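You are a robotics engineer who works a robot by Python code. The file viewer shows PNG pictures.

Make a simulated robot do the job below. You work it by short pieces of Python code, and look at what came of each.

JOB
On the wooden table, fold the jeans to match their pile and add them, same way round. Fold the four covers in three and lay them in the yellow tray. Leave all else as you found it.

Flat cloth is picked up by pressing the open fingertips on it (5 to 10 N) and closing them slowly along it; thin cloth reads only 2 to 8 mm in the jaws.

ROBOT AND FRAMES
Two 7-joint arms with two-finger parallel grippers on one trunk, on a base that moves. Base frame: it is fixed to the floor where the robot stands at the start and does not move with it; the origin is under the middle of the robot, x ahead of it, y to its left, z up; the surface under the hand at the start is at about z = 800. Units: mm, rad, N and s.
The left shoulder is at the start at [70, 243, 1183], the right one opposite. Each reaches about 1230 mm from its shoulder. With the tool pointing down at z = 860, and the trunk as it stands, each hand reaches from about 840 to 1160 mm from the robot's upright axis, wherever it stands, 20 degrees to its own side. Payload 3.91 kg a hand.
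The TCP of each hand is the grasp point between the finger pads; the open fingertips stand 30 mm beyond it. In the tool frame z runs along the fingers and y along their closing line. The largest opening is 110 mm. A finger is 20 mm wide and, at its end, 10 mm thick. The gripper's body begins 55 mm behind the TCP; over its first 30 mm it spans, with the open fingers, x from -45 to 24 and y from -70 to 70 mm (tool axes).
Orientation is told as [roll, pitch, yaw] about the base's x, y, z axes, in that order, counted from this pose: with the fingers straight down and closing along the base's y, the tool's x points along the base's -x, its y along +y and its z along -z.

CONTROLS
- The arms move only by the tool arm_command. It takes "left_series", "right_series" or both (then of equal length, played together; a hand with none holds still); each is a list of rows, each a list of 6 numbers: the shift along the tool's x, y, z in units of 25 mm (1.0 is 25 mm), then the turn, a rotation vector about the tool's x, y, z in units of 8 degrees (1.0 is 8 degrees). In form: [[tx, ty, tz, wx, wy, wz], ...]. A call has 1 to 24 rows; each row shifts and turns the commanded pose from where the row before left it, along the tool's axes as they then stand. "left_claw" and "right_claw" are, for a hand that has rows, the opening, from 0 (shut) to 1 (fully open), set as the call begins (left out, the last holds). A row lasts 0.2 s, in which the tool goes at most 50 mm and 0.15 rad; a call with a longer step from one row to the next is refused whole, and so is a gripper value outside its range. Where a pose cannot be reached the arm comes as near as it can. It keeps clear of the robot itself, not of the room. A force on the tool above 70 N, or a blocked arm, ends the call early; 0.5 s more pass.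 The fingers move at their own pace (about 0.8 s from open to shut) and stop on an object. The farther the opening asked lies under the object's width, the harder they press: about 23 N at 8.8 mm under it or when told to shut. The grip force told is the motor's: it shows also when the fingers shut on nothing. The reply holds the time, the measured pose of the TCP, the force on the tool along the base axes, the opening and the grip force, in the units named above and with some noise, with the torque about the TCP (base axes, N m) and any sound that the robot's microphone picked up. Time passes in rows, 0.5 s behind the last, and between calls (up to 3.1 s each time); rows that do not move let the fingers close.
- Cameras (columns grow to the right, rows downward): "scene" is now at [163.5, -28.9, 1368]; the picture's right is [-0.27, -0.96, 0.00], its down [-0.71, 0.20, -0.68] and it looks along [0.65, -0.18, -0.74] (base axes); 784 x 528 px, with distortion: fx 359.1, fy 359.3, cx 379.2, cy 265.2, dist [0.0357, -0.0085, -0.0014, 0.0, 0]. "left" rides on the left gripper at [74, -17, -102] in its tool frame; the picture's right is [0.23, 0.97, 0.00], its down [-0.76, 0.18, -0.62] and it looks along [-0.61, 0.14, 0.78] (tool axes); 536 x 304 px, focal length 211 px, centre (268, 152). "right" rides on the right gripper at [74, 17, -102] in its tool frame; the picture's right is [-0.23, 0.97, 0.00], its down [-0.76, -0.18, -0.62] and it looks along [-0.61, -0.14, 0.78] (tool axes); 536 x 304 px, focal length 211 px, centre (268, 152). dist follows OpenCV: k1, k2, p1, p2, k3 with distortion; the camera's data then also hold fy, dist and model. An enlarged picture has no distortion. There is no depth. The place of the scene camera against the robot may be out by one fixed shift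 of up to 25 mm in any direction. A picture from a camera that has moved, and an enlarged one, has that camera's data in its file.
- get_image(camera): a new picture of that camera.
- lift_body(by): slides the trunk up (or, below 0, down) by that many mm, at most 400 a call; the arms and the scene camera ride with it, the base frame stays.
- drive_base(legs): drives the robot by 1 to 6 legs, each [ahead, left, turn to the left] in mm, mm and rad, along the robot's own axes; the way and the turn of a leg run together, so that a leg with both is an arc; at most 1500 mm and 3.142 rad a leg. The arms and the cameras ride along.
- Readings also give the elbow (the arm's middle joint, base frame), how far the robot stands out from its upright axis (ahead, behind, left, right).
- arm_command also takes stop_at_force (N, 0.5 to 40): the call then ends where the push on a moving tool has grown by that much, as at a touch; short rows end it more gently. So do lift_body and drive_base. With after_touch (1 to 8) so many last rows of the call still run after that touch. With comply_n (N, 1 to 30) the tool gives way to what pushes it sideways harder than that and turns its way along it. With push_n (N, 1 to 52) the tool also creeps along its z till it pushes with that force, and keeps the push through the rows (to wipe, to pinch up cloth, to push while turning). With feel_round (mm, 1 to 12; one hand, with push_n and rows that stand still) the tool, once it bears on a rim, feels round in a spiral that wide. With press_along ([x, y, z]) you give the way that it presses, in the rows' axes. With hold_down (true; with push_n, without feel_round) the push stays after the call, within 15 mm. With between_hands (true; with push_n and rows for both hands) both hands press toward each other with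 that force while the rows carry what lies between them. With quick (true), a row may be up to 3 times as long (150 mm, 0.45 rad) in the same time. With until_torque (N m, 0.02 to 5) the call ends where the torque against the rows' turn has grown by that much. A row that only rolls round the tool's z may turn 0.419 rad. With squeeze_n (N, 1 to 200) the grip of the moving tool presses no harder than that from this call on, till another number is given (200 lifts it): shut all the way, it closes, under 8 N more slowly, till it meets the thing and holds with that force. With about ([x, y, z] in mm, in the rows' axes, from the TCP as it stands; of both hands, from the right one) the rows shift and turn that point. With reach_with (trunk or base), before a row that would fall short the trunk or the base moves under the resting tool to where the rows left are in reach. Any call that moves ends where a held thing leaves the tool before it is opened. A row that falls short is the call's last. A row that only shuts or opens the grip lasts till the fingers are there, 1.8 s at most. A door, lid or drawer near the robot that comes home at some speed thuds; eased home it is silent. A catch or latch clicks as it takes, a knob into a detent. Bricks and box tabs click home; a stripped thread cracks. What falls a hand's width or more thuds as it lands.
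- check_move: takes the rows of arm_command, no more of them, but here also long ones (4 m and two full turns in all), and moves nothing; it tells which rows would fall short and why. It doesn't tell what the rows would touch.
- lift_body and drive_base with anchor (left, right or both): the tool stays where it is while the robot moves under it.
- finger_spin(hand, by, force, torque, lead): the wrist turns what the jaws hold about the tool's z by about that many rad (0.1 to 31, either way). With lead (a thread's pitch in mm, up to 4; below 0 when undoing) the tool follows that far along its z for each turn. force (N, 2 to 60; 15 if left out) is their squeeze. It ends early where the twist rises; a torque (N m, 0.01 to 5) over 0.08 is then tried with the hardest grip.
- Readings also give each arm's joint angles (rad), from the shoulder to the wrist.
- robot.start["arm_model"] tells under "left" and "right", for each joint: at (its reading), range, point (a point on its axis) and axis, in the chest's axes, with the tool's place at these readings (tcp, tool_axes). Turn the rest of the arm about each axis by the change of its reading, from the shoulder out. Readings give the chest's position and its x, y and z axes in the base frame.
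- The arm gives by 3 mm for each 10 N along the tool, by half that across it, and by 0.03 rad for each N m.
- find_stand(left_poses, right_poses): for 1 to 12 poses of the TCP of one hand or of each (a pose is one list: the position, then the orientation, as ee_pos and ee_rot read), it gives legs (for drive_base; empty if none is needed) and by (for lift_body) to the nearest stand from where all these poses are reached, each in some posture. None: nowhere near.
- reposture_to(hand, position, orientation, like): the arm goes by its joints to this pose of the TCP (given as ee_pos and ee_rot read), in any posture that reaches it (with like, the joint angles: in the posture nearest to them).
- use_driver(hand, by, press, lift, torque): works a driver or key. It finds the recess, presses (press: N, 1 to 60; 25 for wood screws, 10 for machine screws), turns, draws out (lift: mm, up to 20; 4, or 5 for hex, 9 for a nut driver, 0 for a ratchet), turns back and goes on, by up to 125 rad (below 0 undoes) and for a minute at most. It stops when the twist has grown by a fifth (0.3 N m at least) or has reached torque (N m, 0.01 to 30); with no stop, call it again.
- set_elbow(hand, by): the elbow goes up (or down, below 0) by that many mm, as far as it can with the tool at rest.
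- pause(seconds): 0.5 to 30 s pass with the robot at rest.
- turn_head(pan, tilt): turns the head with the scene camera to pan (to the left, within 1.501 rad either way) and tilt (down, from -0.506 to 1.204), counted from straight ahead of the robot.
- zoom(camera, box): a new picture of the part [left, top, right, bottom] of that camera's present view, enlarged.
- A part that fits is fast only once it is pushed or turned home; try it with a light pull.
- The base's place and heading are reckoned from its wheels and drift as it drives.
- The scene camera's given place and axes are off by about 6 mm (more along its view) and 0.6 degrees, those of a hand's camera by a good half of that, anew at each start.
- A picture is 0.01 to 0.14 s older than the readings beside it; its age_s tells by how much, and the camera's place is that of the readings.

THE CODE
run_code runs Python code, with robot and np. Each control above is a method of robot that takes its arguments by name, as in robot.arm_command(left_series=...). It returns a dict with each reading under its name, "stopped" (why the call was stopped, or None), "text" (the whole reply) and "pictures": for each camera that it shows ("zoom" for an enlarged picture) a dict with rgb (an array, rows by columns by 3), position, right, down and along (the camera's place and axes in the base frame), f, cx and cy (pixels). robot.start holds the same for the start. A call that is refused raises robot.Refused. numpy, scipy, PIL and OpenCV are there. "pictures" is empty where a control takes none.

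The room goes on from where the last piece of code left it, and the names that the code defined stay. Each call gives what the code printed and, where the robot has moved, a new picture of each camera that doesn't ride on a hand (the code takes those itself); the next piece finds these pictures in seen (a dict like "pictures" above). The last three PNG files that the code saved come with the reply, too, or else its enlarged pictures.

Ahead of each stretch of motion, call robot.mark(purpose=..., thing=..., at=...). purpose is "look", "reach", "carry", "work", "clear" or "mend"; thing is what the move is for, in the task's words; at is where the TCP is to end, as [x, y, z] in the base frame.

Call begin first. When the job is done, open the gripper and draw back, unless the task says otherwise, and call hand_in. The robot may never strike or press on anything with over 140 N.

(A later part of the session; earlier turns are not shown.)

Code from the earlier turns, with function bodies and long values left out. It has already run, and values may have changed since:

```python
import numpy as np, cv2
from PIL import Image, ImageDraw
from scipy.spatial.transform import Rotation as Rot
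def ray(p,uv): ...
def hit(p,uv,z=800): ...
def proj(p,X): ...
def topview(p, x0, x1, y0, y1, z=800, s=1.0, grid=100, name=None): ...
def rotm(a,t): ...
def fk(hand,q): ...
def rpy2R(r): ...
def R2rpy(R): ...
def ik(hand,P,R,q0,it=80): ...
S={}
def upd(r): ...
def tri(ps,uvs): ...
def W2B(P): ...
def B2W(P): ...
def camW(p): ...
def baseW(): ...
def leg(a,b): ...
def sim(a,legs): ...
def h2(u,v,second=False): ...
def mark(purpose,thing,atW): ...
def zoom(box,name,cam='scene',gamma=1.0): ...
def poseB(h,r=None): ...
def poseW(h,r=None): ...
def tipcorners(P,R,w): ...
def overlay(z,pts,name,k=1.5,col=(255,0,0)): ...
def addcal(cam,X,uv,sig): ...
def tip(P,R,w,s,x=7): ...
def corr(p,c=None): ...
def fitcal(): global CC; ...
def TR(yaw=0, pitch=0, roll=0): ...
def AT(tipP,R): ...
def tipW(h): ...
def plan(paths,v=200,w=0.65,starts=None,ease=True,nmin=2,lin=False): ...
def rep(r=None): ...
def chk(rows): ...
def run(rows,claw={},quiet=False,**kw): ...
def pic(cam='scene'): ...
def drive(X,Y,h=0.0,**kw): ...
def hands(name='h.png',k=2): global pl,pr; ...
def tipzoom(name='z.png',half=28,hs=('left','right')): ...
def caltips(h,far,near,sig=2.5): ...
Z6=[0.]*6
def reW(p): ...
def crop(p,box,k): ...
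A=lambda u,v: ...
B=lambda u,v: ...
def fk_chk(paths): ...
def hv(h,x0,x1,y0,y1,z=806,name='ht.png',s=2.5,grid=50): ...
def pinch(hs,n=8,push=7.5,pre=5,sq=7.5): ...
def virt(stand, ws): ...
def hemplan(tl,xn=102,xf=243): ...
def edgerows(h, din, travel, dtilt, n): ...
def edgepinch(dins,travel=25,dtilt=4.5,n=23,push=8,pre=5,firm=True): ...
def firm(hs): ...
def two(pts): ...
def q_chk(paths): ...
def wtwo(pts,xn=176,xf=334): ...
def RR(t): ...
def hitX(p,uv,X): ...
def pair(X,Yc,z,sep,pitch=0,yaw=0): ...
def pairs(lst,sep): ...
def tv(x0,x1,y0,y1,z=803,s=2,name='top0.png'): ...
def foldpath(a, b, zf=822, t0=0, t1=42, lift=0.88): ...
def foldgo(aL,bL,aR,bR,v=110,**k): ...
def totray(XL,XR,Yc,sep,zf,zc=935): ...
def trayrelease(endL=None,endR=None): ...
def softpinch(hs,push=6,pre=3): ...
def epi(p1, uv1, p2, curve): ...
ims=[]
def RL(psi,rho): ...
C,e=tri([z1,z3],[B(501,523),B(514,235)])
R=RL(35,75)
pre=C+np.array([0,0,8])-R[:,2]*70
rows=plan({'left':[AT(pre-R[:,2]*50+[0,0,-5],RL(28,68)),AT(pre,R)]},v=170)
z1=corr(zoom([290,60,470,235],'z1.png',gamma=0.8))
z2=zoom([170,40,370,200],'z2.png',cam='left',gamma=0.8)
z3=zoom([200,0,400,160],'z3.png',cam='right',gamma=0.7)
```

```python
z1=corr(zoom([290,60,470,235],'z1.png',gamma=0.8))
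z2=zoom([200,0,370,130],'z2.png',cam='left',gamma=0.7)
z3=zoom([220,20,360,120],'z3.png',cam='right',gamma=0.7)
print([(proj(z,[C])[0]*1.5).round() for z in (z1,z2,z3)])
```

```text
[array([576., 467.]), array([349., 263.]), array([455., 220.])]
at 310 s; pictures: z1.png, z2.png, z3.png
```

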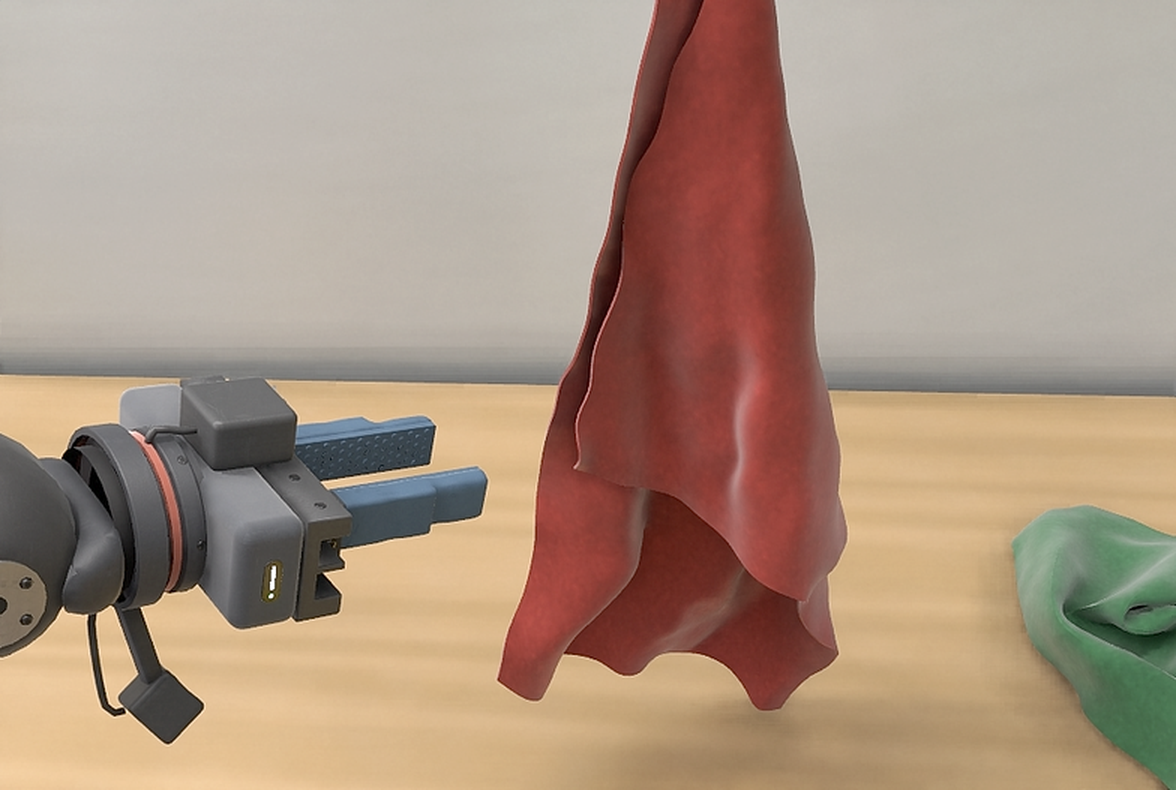

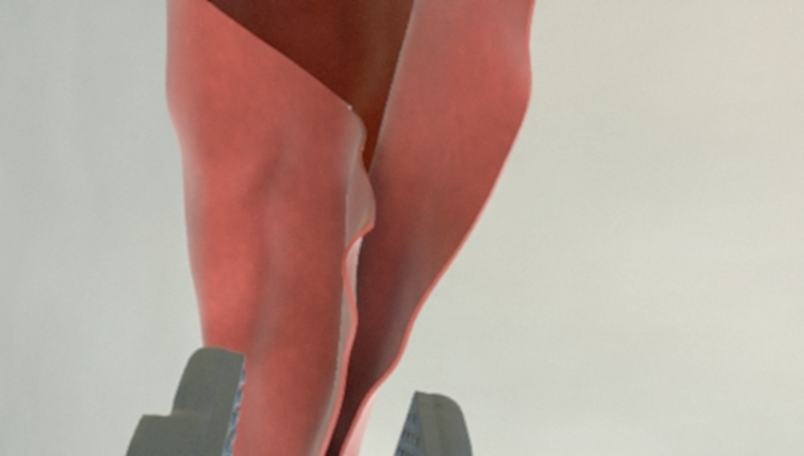

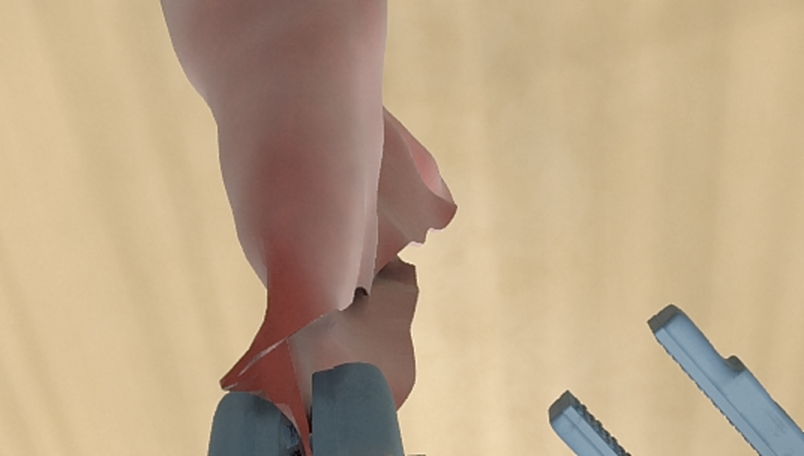

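```python
print(tri([z1,z2],[B(576,468),B(373,226)]), tri([z3,z2],[B(456,207),B(373,226)]), tri([z1,z2,z3],[B(576,468),B(373,226),B(456,207)]))
short2=[(373,226),(347,262),(352,320),(345,380),(325,455)]
for uv in [(580,440),(588,390),(596,345),(612,300)]: print('short',epi(z1,uv,z2,short2))
bot2=[(373,226),(370,185),(363,130),(352,105),(280,50),(205,0)]
for uv in [(600,478),(640,487),(680,500),(720,535)]: print('bottom',epi(z1,uv,z2,bot2))
long2=[(340,455),(365,400),(400,360),(420,305),(480,210),(528,100),(533,0)]
for uv in [(585,320),(560,385),(545,440),(537,500),(533,560)]: print('long',epi(z1,uv,z2,long2))
# check of the scene camera against the left fingertips
P,R=poseW('left'); T=tipW('left'); w=S['left_width']
print([(proj(z1,[T+s*R[:,1]*w/2])[0]*1.5).round() for s in(1,-1)],[(proj(z2,[T+s*R[:,1]*w/2+10*R[:,0]])[0]*1.5).round() for s in(1,-1)],[(proj(z3,[T+s*R[:,1]*w/2])[0]*1.5).round() for s in(1,-1)])
```

```text
(array([ 432.18599661,  517.72511126, 1048.29724546]), [2.3, 2.3]) (array([ 424.84592108,  519.33483924, 1046.28287933]), [2.9, 2.9]) (array([ 427.0140892 ,  518.16566465, 1049.68903715]), [4.1, 3.6, 4.5])
short (array([ 429.,  517., 1069.]), 0.1, array([351., 307.]))
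short (array([ 436.,  513., 1091.]), 0.0, array([345., 380.]))
short (array([ 439.,  510., 1113.]), 0.1, array([328., 443.]))
short (array([ 450.,  500., 1124.]), 3.8, array([325., 455.]))
bottom (array([ 437.,  507., 1042.]), 0.0, array([371., 205.]))
bottom (array([ 447.,  488., 1028.]), 0.0, array([366., 156.]))
bottom (array([ 454.,  467., 1014.]), 0.0, array([353., 108.]))
bottom (array([ 440.,  447., 1004.]), 0.1, array([289.,  57.]))
long (array([ 445.,  513., 1119.]), 3.0, array([340., 455.]))
long (array([ 434.,  526., 1095.]), 0.1, array([362., 407.]))
long (array([ 441.,  534., 1060.]), 0.0, array([428., 292.]))
long (array([ 452.,  539., 1015.]), 0.1, array([517., 126.]))
long (array([440., 542., 990.]), 2.2, array([533.,   0.]))
[array([430., 455.]), array([469., 494.])] [array([433., 394.]), array([270., 359.])] [array([558., 406.]), array([633., 341.])]
at 310 s; pictures: none, as the robot has not moved
```

```python
R=RL(35,75); n=np.array([0.82,0.574,0]); E=np.array([427,517.5,1060.])
fin=E+26*R[:,2]-6*n; ent=E-8*R[:,2]-6*n+[0,0,-7]
mark('reach','red cover',AT(fin,R)[0])
rows=plan({'left':[AT(ent,R),AT(fin,R)]},v=70)
if 'every row' in chk(rows): run(rows,claw={'left':0.2})
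z1=corr(zoom([330,110,450,215],'z1.png',gamma=0.8))
z2=zoom([190,40,360,190],'z2.png',cam='left',gamma=0.7)
z3=zoom([220,20,360,120],'z3.png',cam='right',gamma=0.7)
```

```text
9 rows: every row is in reach
L tip [ 435.8  493.9 1052.1] rpy [  0.6 -74.9 -55.8] F [-0.2 -0.6  0. ] w 22.9 g 0.2 elb [  -4. 1059. 1068.]
R tip [ 469.5  480.1 1267. ] rpy [ 0.   0.2 89.8] F [-0.1  0.4 -0.5] w 2.9 g 11.2 elb [ 200.   61. 1389.]
t 311.8 stopped None ["left joints allow a turn about the tool's z of: [5.76, -3.84]"]
at 313 s; pictures: scene, z1.png, z2.png, z3.png
```

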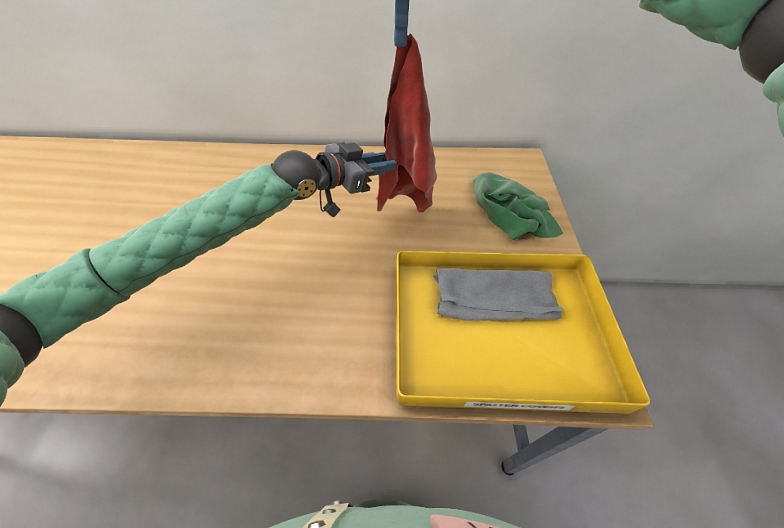

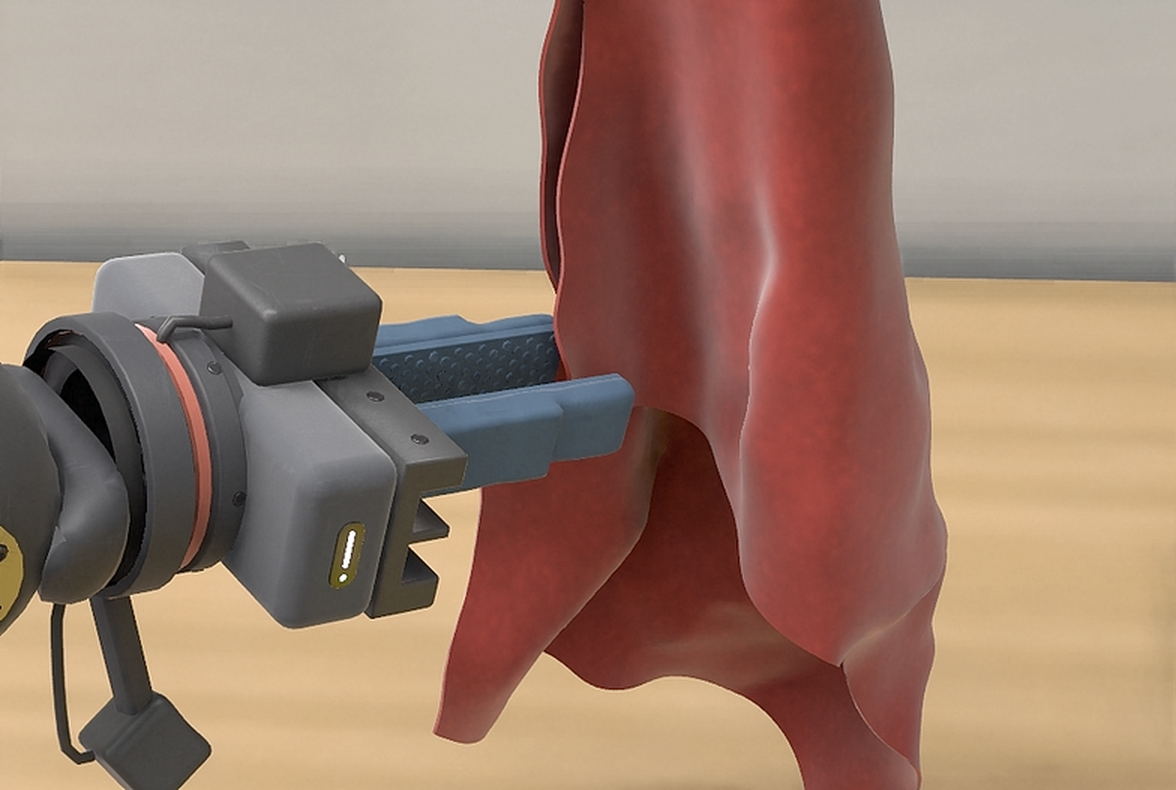

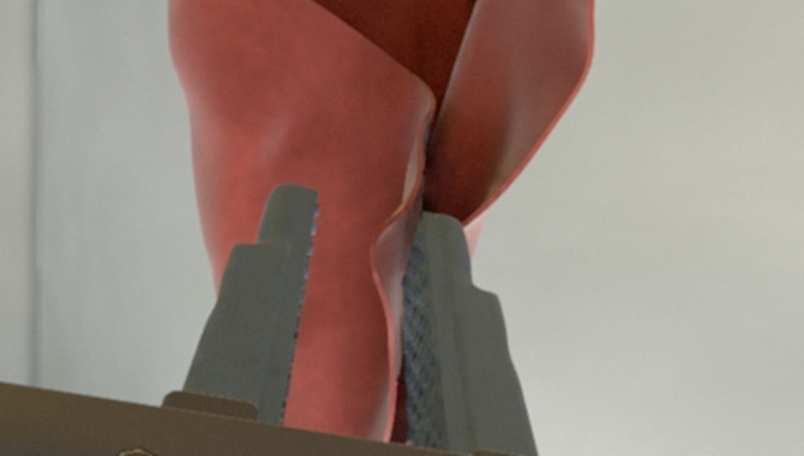

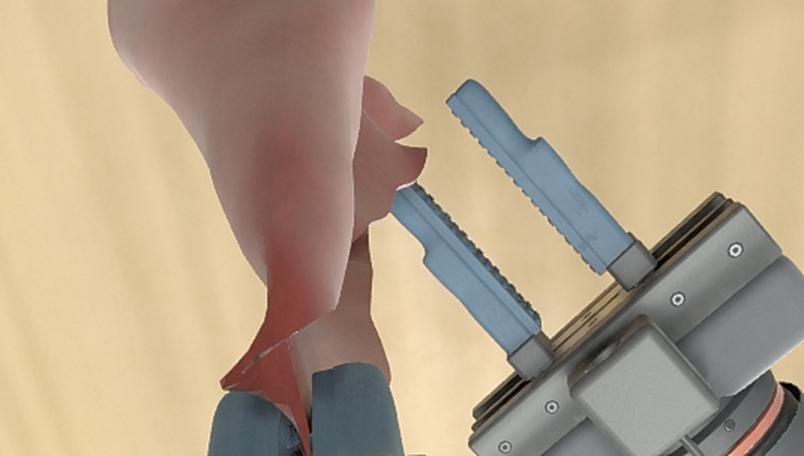

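```python
z1=corr(zoom([330,110,450,215],'z1.png',gamma=0.8))
z2=zoom([190,40,360,190],'z2.png',cam='left',gamma=0.7)
z3=zoom([220,20,360,120],'z3.png',cam='right',gamma=0.7)
def loc(h,X):
    P,R=poseW(h); return (R.T@(np.array(X)-tipW(h))).round(1)
C,e=tri([z2,z3],[B(373,248),B(428,148)]); print(C,e,loc('left',C))
```

```text
[ 430.76681022  494.9925791  1052.80658547] [1.3, 1.3] [ 0.3 -3.5 -3.8]
at 316 s; pictures: z1.png, z2.png, z3.png
```

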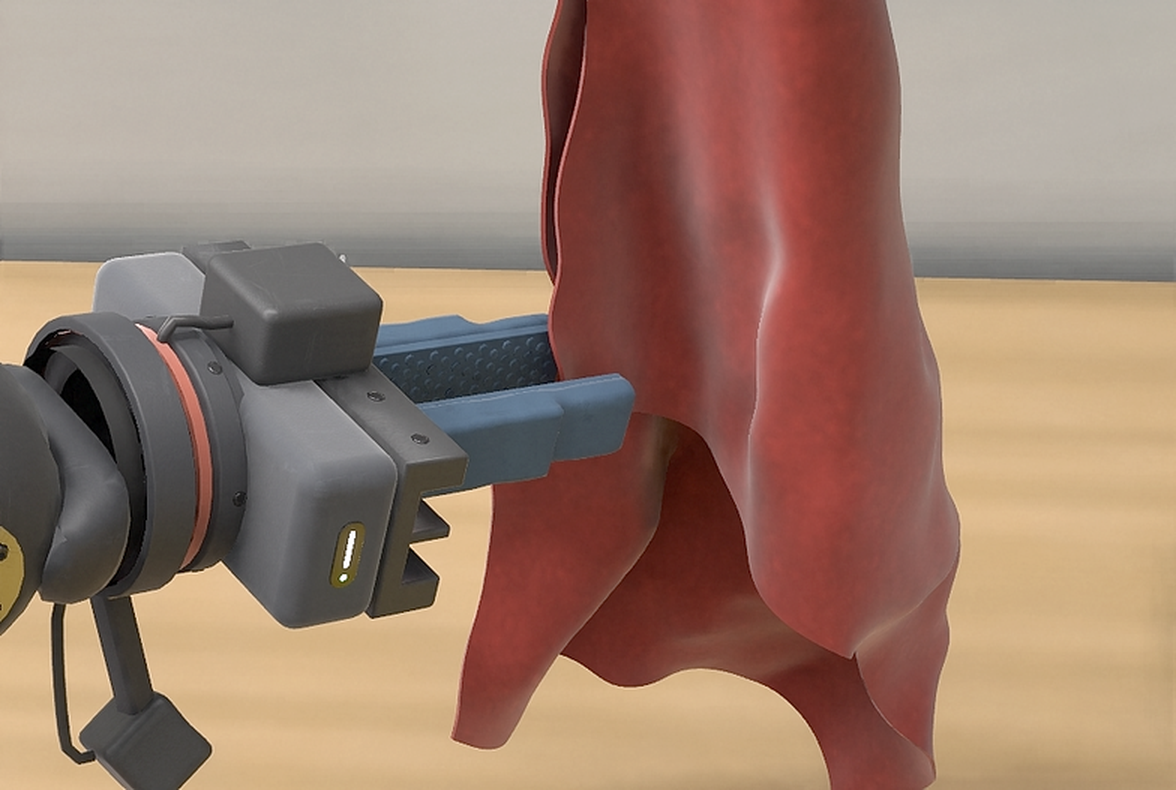

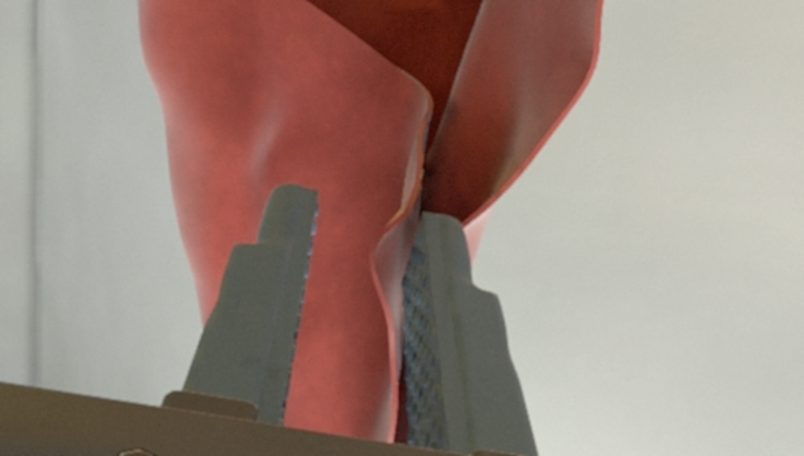

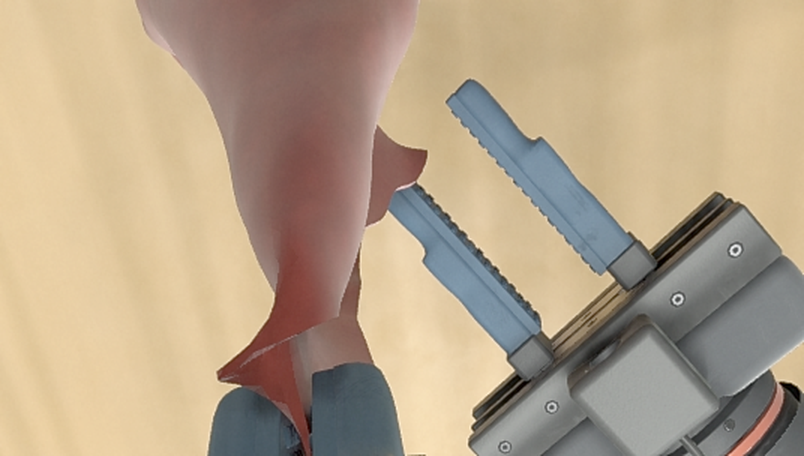

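```python
T=tipW('left'); R=RL(42,78)
fin=T+7*n+[0,0,-5]
mark('reach','red cover',AT(fin,R)[0])
rows=plan({'left':[AT(fin,R)]},v=25,w=0.3)
if 'every row' in chk(rows): run(rows)
z1=corr(zoom([330,110,450,215],'z1.png',gamma=0.8))
z2=zoom([190,40,360,190],'z2.png',cam='left',gamma=0.7)
z3=zoom([220,20,360,120],'z3.png',cam='right',gamma=0.7)
```

```text
4 rows: every row is in reach
L tip [ 441.9  498.1 1047.1] rpy [ -1.  -77.6 -46.7] F [ 0.4 -0.7  0.3] w 22.9 g 0.1 elb [ -40. 1023. 1007.]
R tip [ 469.7  480.  1266.8] rpy [ 0.   0.2 89.8] F [-0.1  0.1 -0.4] w 2.9 g 11.1 elb [ 200.   62. 1389.]
t 317.8 stopped None ["left joints allow a turn about the tool's z of: [5.585, -2.967]"]
at 319 s; pictures: scene, z1.png, z2.png, z3.png
```

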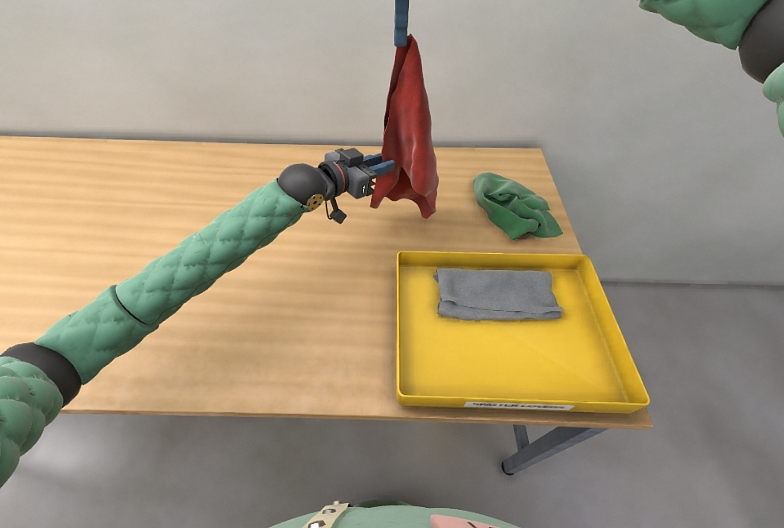

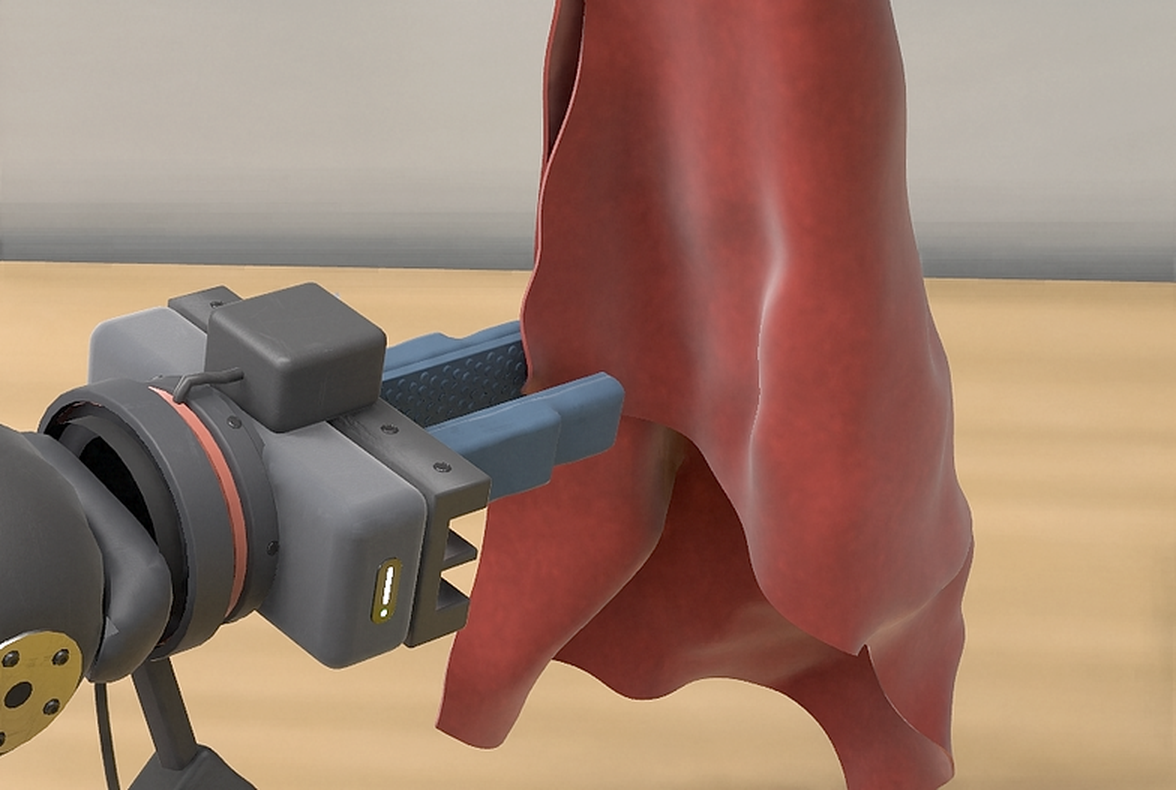

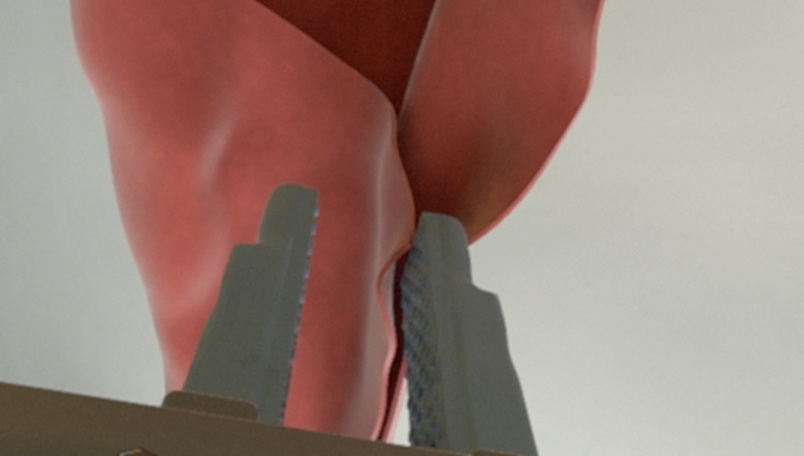

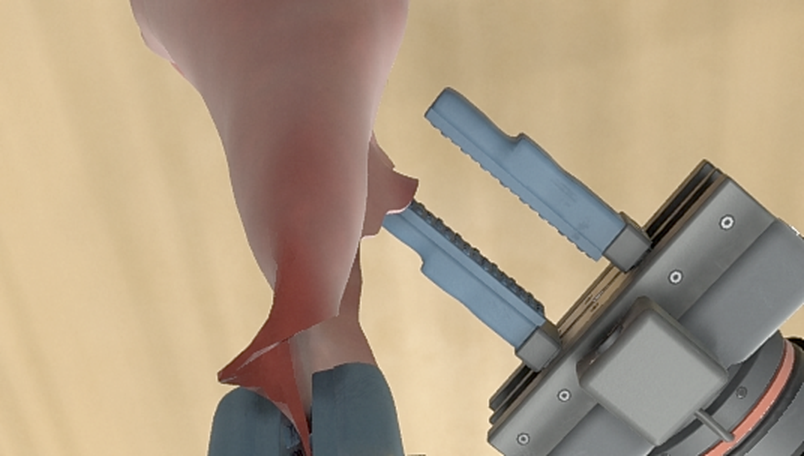

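```python
C,e=tri([z2,z3],[B(380,283),B(418,180)]); print(C,e,loc('left',C))
C,e=tri([z2,z1],[B(380,283),B(525,392)]); print(C,e,loc('left',C))
long2=[(385,440),(405,370),(440,290),(470,243),(520,195),(590,85),(603,0)]
for uv in [(545,130),(543,180),(487,510),(483,560)]:
    r=epi(z1,uv,z2,long2); print('long',r,loc('left',r[0]))
bot2=[(380,283),(412,240),(410,190),(395,105),(330,50),(257,0)]
for uv in [(625,416),(665,425),(700,445),(735,500)]:
    r=epi(z1,uv,z2,bot2); print('bot',r,loc('left',r[0]))
short2=[(380,283),(393,320),(392,360),(375,440)]
for uv in [(526,360),(524,310),(538,260),(542,200)]:
    r=epi(z1,uv,z2,short2); print('short',r,loc('left',r[0]))
```

```text
[ 435.37522234  504.04350006 1053.56131665] [1.2, 1.2] [-4.4 -0.9 -9.9]
[ 434.49879403  507.53947054 1053.38520954] [1.1, 1.1] [ -3.5   0.8 -13. ]
long (array([ 467.,  500., 1114.]), 3.6, array([385., 440.])) [-68.7  19.6   0.8]
long (array([ 458.,  503., 1107.]), 0.6, array([385., 440.])) [-60.1  15.   -5.8]
long (array([463., 521., 988.]), 0.7, array([603.,   0.])) [58.2 31.2 10.1]
long (array([446., 525., 987.]), 5.5, array([603.,   0.])) [62.3 21.4 -3.8]
bot (array([ 461.,  479., 1025.]), 0.1, array([400., 131.])) [15.8  1.3 31.2]
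bot (array([ 465.,  466., 1019.]), 0.1, array([383.,  94.])) [19.  -4.5 44.5]
bot (array([ 461.,  456., 1014.]), 0.1, array([350.,  67.])) [ 23.  -14.1  50.1]
bot (array([ 445.,  445., 1007.]), 0.1, array([285.,  19.])) [ 30.4 -33.3  49.1]
short (array([ 439.,  508., 1061.]), 0.0, array([392., 317.])) [-11.6   4.5 -12. ]
short (array([ 443.,  509., 1076.]), 0.0, array([390., 368.])) [-26.6   8.  -13.3]
short (array([ 449.,  505., 1088.]), 0.0, array([384., 397.])) [-39.9   9.7  -9.1]
short (array([ 452.,  504., 1104.]), 0.4, array([375., 440.])) [-56.1  11.2  -9.8]
at 319 s; pictures: none, as the robot has not moved
```

```python
P,R=poseW('left'); T=tipW('left')
fin=T+R@np.array([-11,1,7.])
mark('reach','red cover',AT(fin,R)[0])
rows=plan({'left':[AT(fin,R)]},v=20,w=0.3)
if 'every row' in chk(rows): run(rows,claw={'left':0.125})
z1=corr(zoom([330,110,450,215],'z1.png',gamma=0.8))
z2=zoom([190,40,360,190],'z2.png',cam='left',gamma=0.7)
z3=zoom([220,20,360,120],'z3.png',cam='right',gamma=0.7)
```

```text
5 rows: every row is in reach
L tip [ 448.2  491.4 1057.1] rpy [ -0.6 -77.9 -47.1] F [ 0.2 -0.8  0.3] w 13.7 g 0.0 elb [ -32. 1017. 1007.]
R tip [ 469.6  479.7 1267. ] rpy [ 0.   0.2 89.8] F [ 0.   0.3 -0.3] w 2.9 g 11.7 elb [ 200.   61. 1389.]
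t 321.0 stopped None ["left joints allow a turn about the tool's z of: [5.76, -2.793]"]
at 322 s; pictures: scene, z1.png, z2.png, z3.png
```

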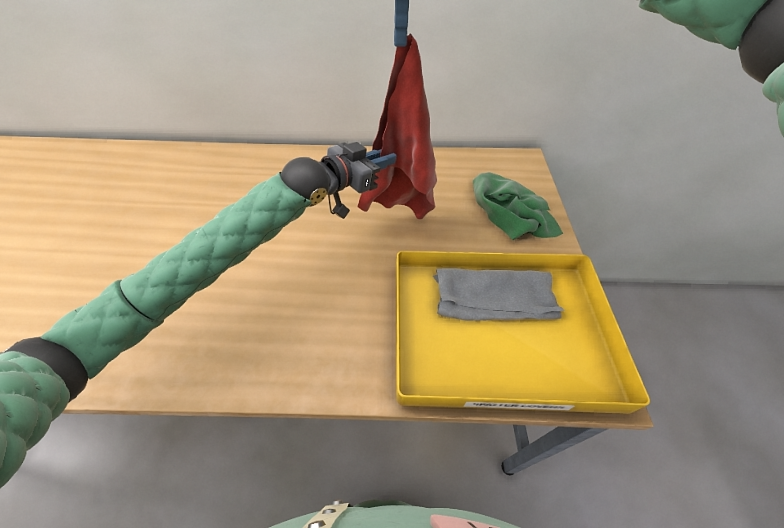

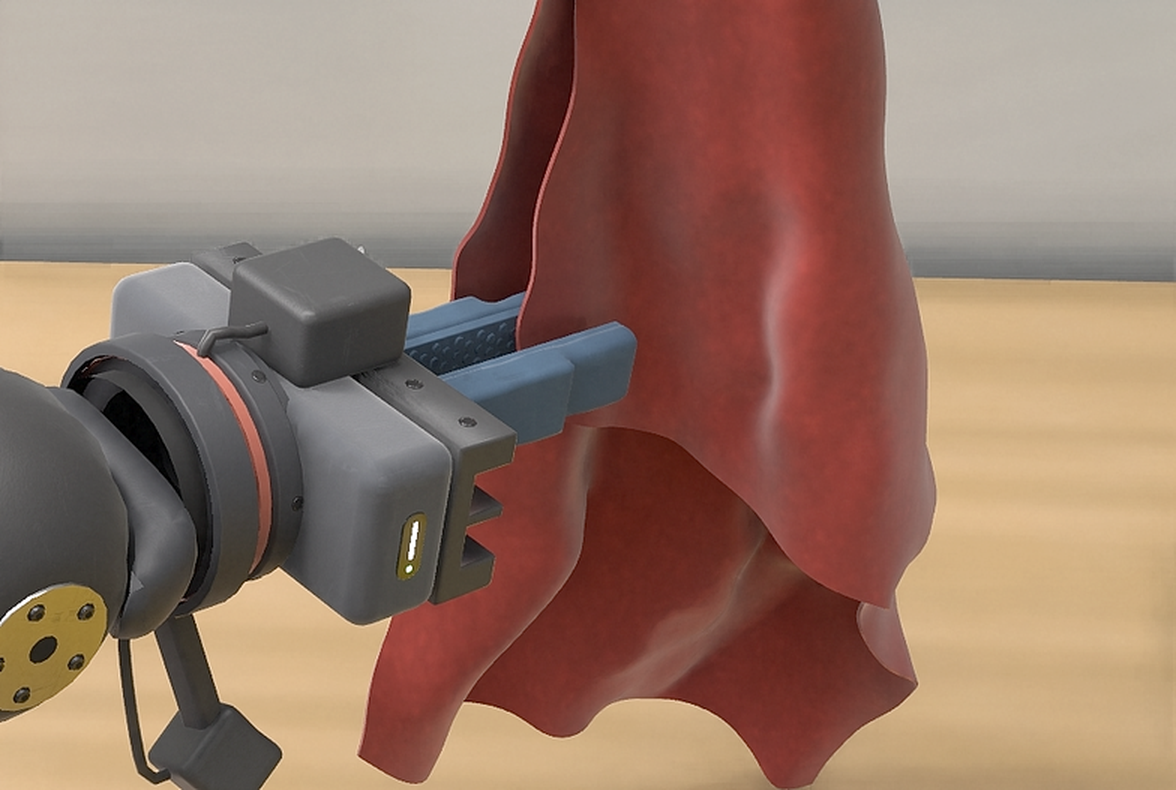

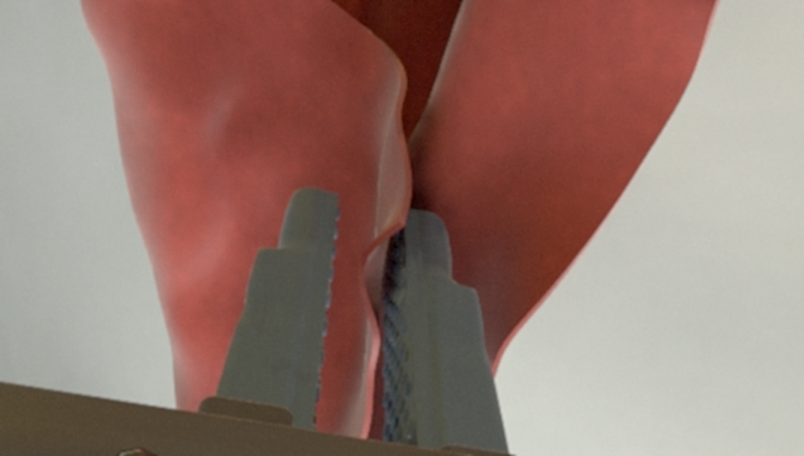

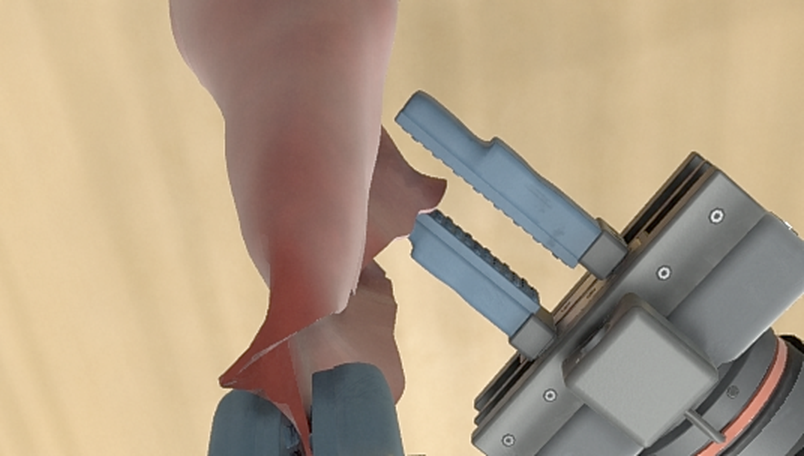

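```python
C,e=tri([z2,z3],[B(366,258),B(446,181)]); print(C,e,loc('left',C))
mark('reach','red cover',poseW('left')[0])
run({'left':[Z6]*2},claw={'left':0},squeeze_n=12)
z1=corr(zoom([330,110,450,215],'z1.png',gamma=0.8))
z2=zoom([190,40,360,190],'z2.png',cam='left',gamma=0.7)
```

```text
[ 425.83159902  506.48827392 1052.50483552] [0.8, 0.8] [ 10.   -6.3 -24.7]
L tip [ 448.2  492.4 1056.8] rpy [ -1.9 -77.9 -45.8] F [ 0.1 -0.8  0.4] w 2.1 g 12.3 elb [ -33. 1017. 1008.]
R tip [ 469.6  479.7 1267. ] rpy [ 0.   0.2 89.8] F [ 0.   0.3 -0.6] w 2.9 g 11.0 elb [ 200.   61. 1389.]
t 323.8 stopped None ['left_mean force: [-0.85, 0.05, 0.38]', 'right_mean force: [0.23, 0.03, -0.41]', "left joints allow a turn about the tool's z of: [5.76, -2.793]"]
at 325 s; pictures: scene, z1.png, z2.png
```

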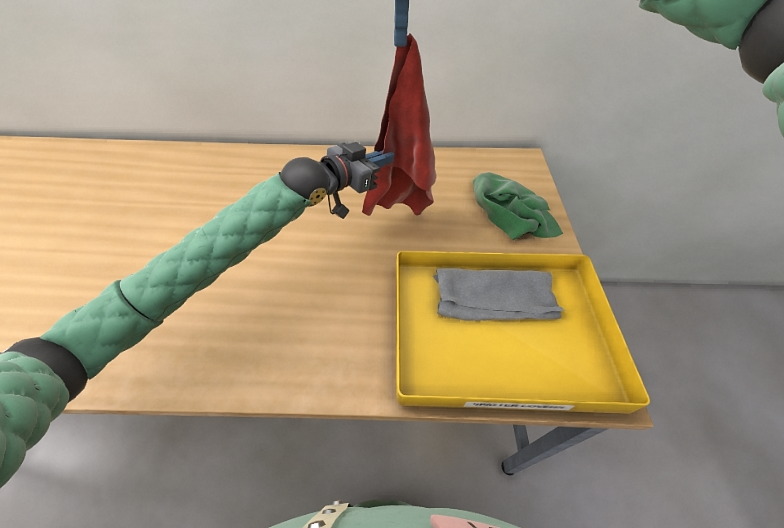

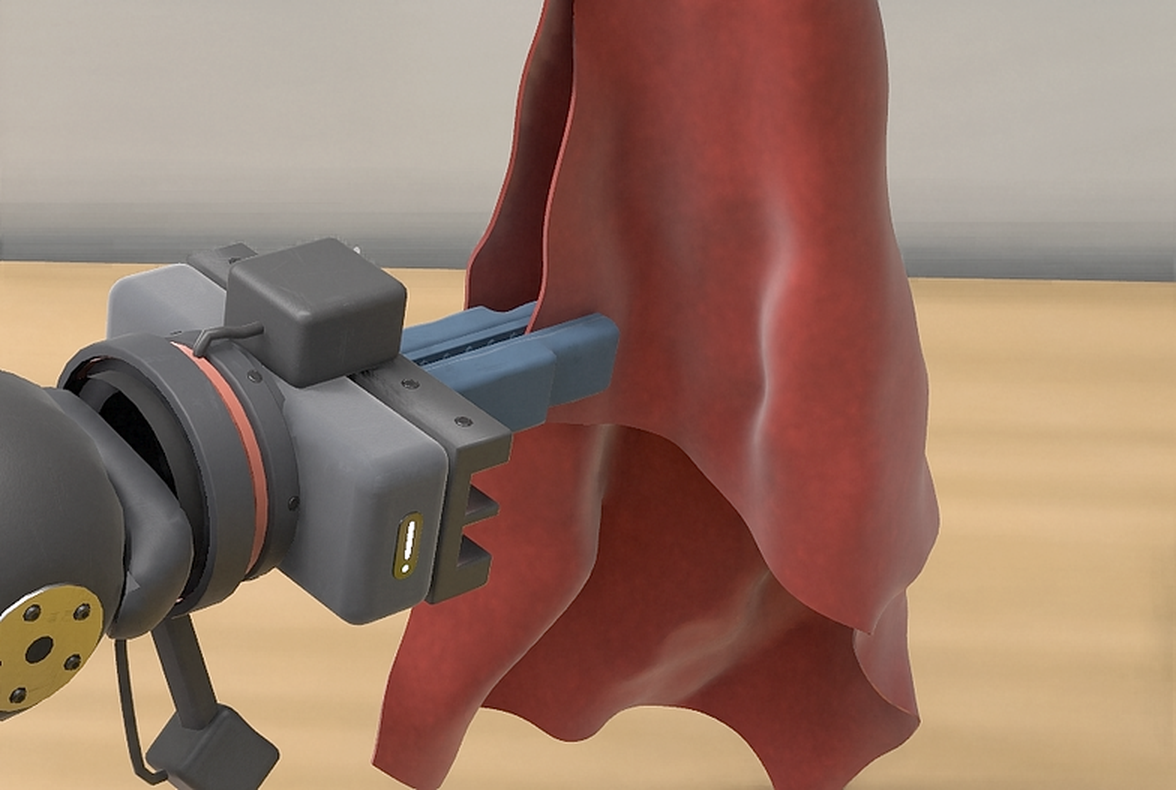

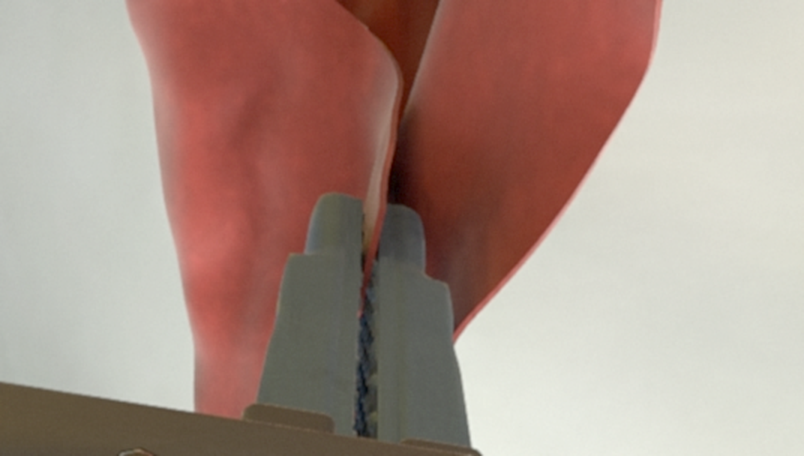

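```python
def Ry_(d): return Rot.from_euler('y',d,degrees=True).as_matrix()
def Rz_(d): return Rot.from_euler('z',d,degrees=True).as_matrix()
ORI={'left':TR(-90)@Ry_(-12),'right':TR(-90)@Ry_(38)}
def pair(X,Yc,z,sep,pitch=0,yaw=0):
    Rz=Rz_(yaw); c=np.array([X,Yc,z],float); d=Rz@np.array([0,sep/2,0])
    return AT(c+d,Rz@Ry_(-pitch)@ORI['left']),AT(c-d,Rz@Ry_(-pitch)@ORI['right'])
Yc=715
Rt=[np.array(p,float) for p in[(485,515,1262),(515,560,1245),(550,Yc-114,1215)]]
ds=[(-45,95,-175),(-30,175,-115),(0,228,0)]
Ls=[AT(r+d,R) for r,d,R in zip(Rt,ds,[RL(30,62),RL(12,40),ORI['left']])]
Rs=[AT(r,R) for r,R in zip(Rt,[TR(30),TR(-38,0,14),ORI['right']])]
lay=pairs([(505,Yc,1125,3),(390,Yc,1010,10),(260,Yc,905,18),(170,Yc,852,20),(212,Yc,877,12),(262,Yc,882,0),(307,Yc,860,-15),(341,Yc,818,-28)],235)
print(q_chk({'left':Ls+lay['left'],'right':Rs+lay['right']}))
# lowest point of the gripper body at the end of the fold
for h in lay:
    P,R=lay[h][-1]
    pts=np.array([P+R@np.array([x,y,-55]) for x in(-45,24) for y in(-70,70)]); print(h,pts.round())
```

```text
OK
left [[323. 806. 933.]
 [446. 806. 867.]
 [316. 874. 920.]
 [439. 874. 854.]]
right [[298. 510. 886.]
 [421. 510. 820.]
 [318. 564. 923.]
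 [441. 564. 857.]]
at 326 s; pictures: scene
```

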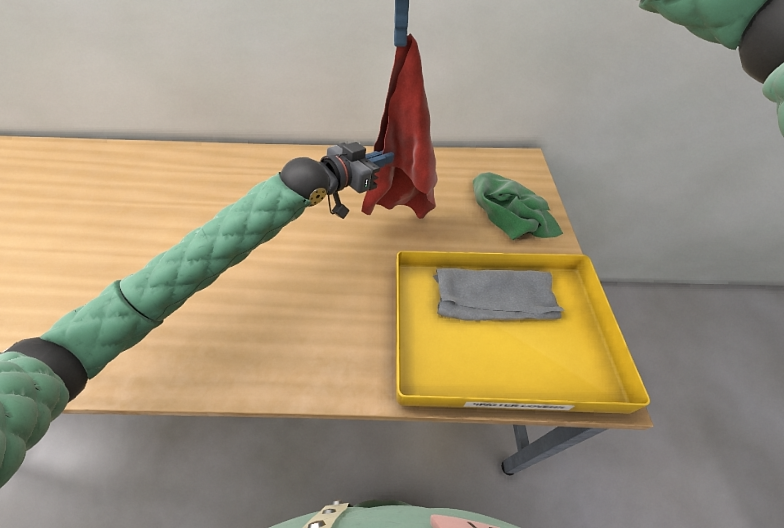

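```python
mark('work','red cover',Ls[-1][0])
rows=plan({'left':Ls,'right':Rs},v=150,w=0.7)
if 'every row' in chk(rows): run(rows)
z1=corr(zoom([170,0,450,260],'z1.png',gamma=0.8))
hands()
```

```text
rows 25 (first 24 only)
25 rows: every row is in reach
L tip [ 550.   827.8 1217.3] rpy [  0.  -11.7 -90.2] F [-0.8 -0.3 -0.1] w 2.1 g 11.3 elb [  98. 1096. 1341.]
R tip [ 550.   602.2 1216.1] rpy [ -0.4  38.3 -90.1] F [-0.1  0.5  0.3] w 2.9 g 10.5 elb [ 204.  111. 1270.]
t 332.2 stopped None ["left joints allow a turn about the tool's z of: [1.92, -4.014]", "right joints allow a turn about the tool's z of: [0.524, -5.411]"]
at 333 s; pictures: scene, z1.png, h.png
```

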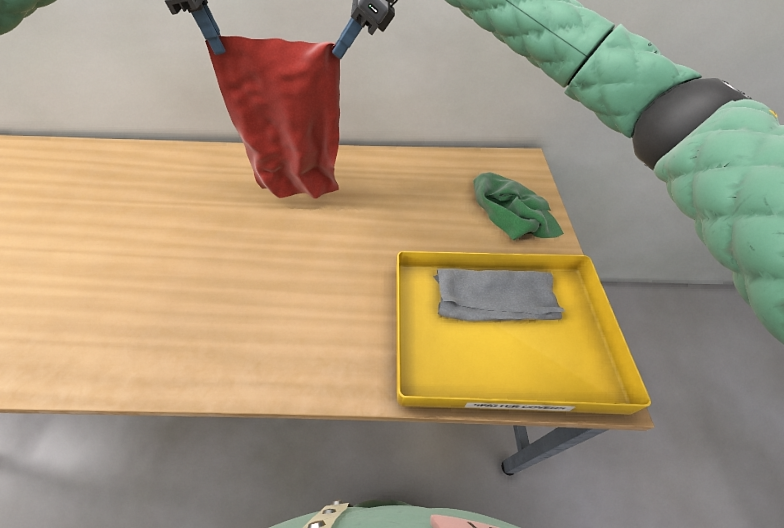

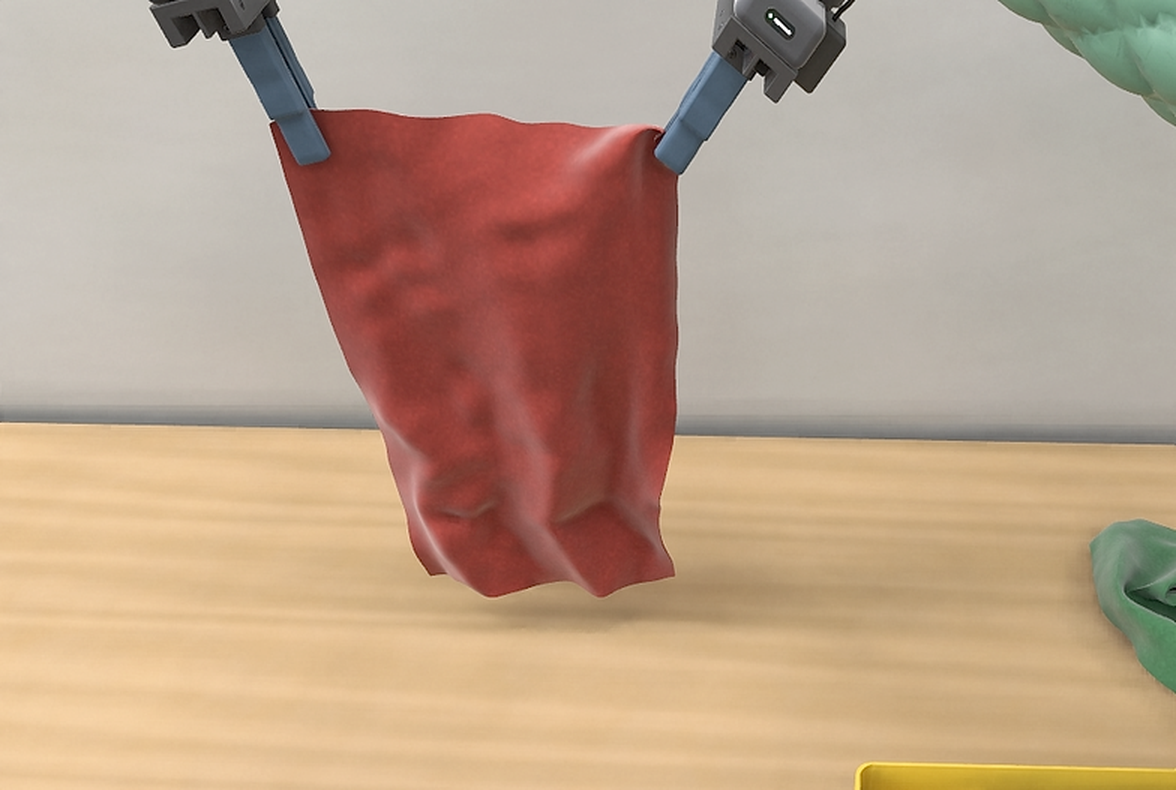

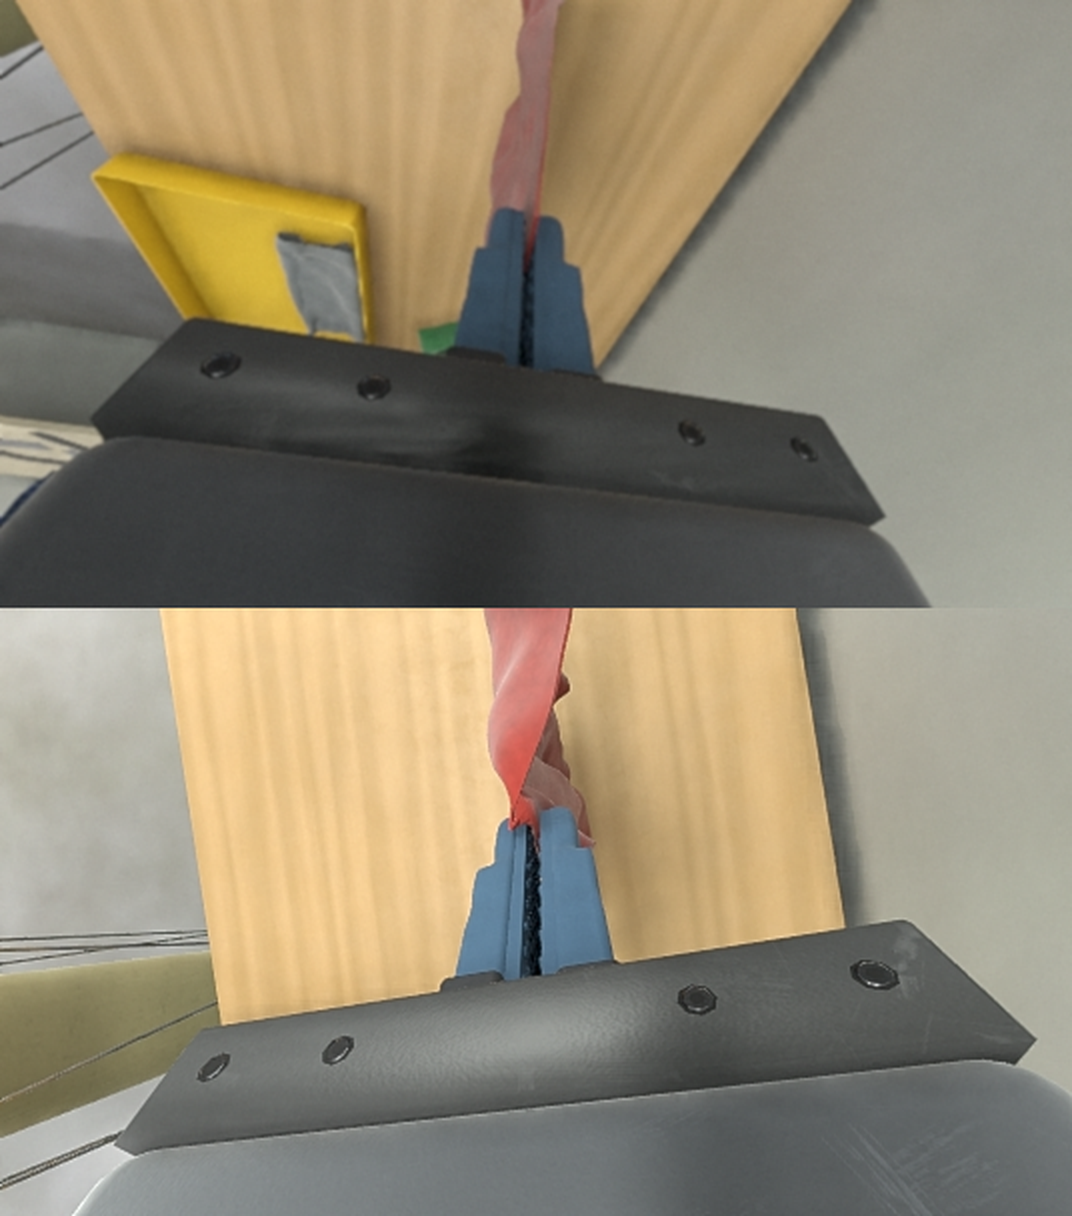

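```python
for uv in [(270,123),(315,108),(490,114),(600,128),(660,128),(678,175),(678,300),(676,575),(430,574),(350,370),(312,163),(668,168)]:
    print(uv,hitX(z1,[B(*uv)],550).round())
z2=corr(zoom([300,20,370,80],'z2.png',gamma=0.7))
```

```text
(270, 123) [[ 550.  847. 1240.]]
(315, 108) [[ 550.  816. 1249.]]
(490, 114) [[ 550.  708. 1246.]]
(600, 128) [[ 550.  641. 1238.]]
(660, 128) [[ 550.  604. 1238.]]
(678, 175) [[ 550.  595. 1210.]]
(678, 300) [[ 550.  602. 1126.]]
(676, 575) [[550. 627. 869.]]
(430, 574) [[550. 848. 868.]]
(350, 370) [[ 550.  853. 1070.]]
(312, 163) [[ 550.  829. 1217.]]
(668, 168) [[ 550.  601. 1215.]]
at 335 s; pictures: z2.png
```

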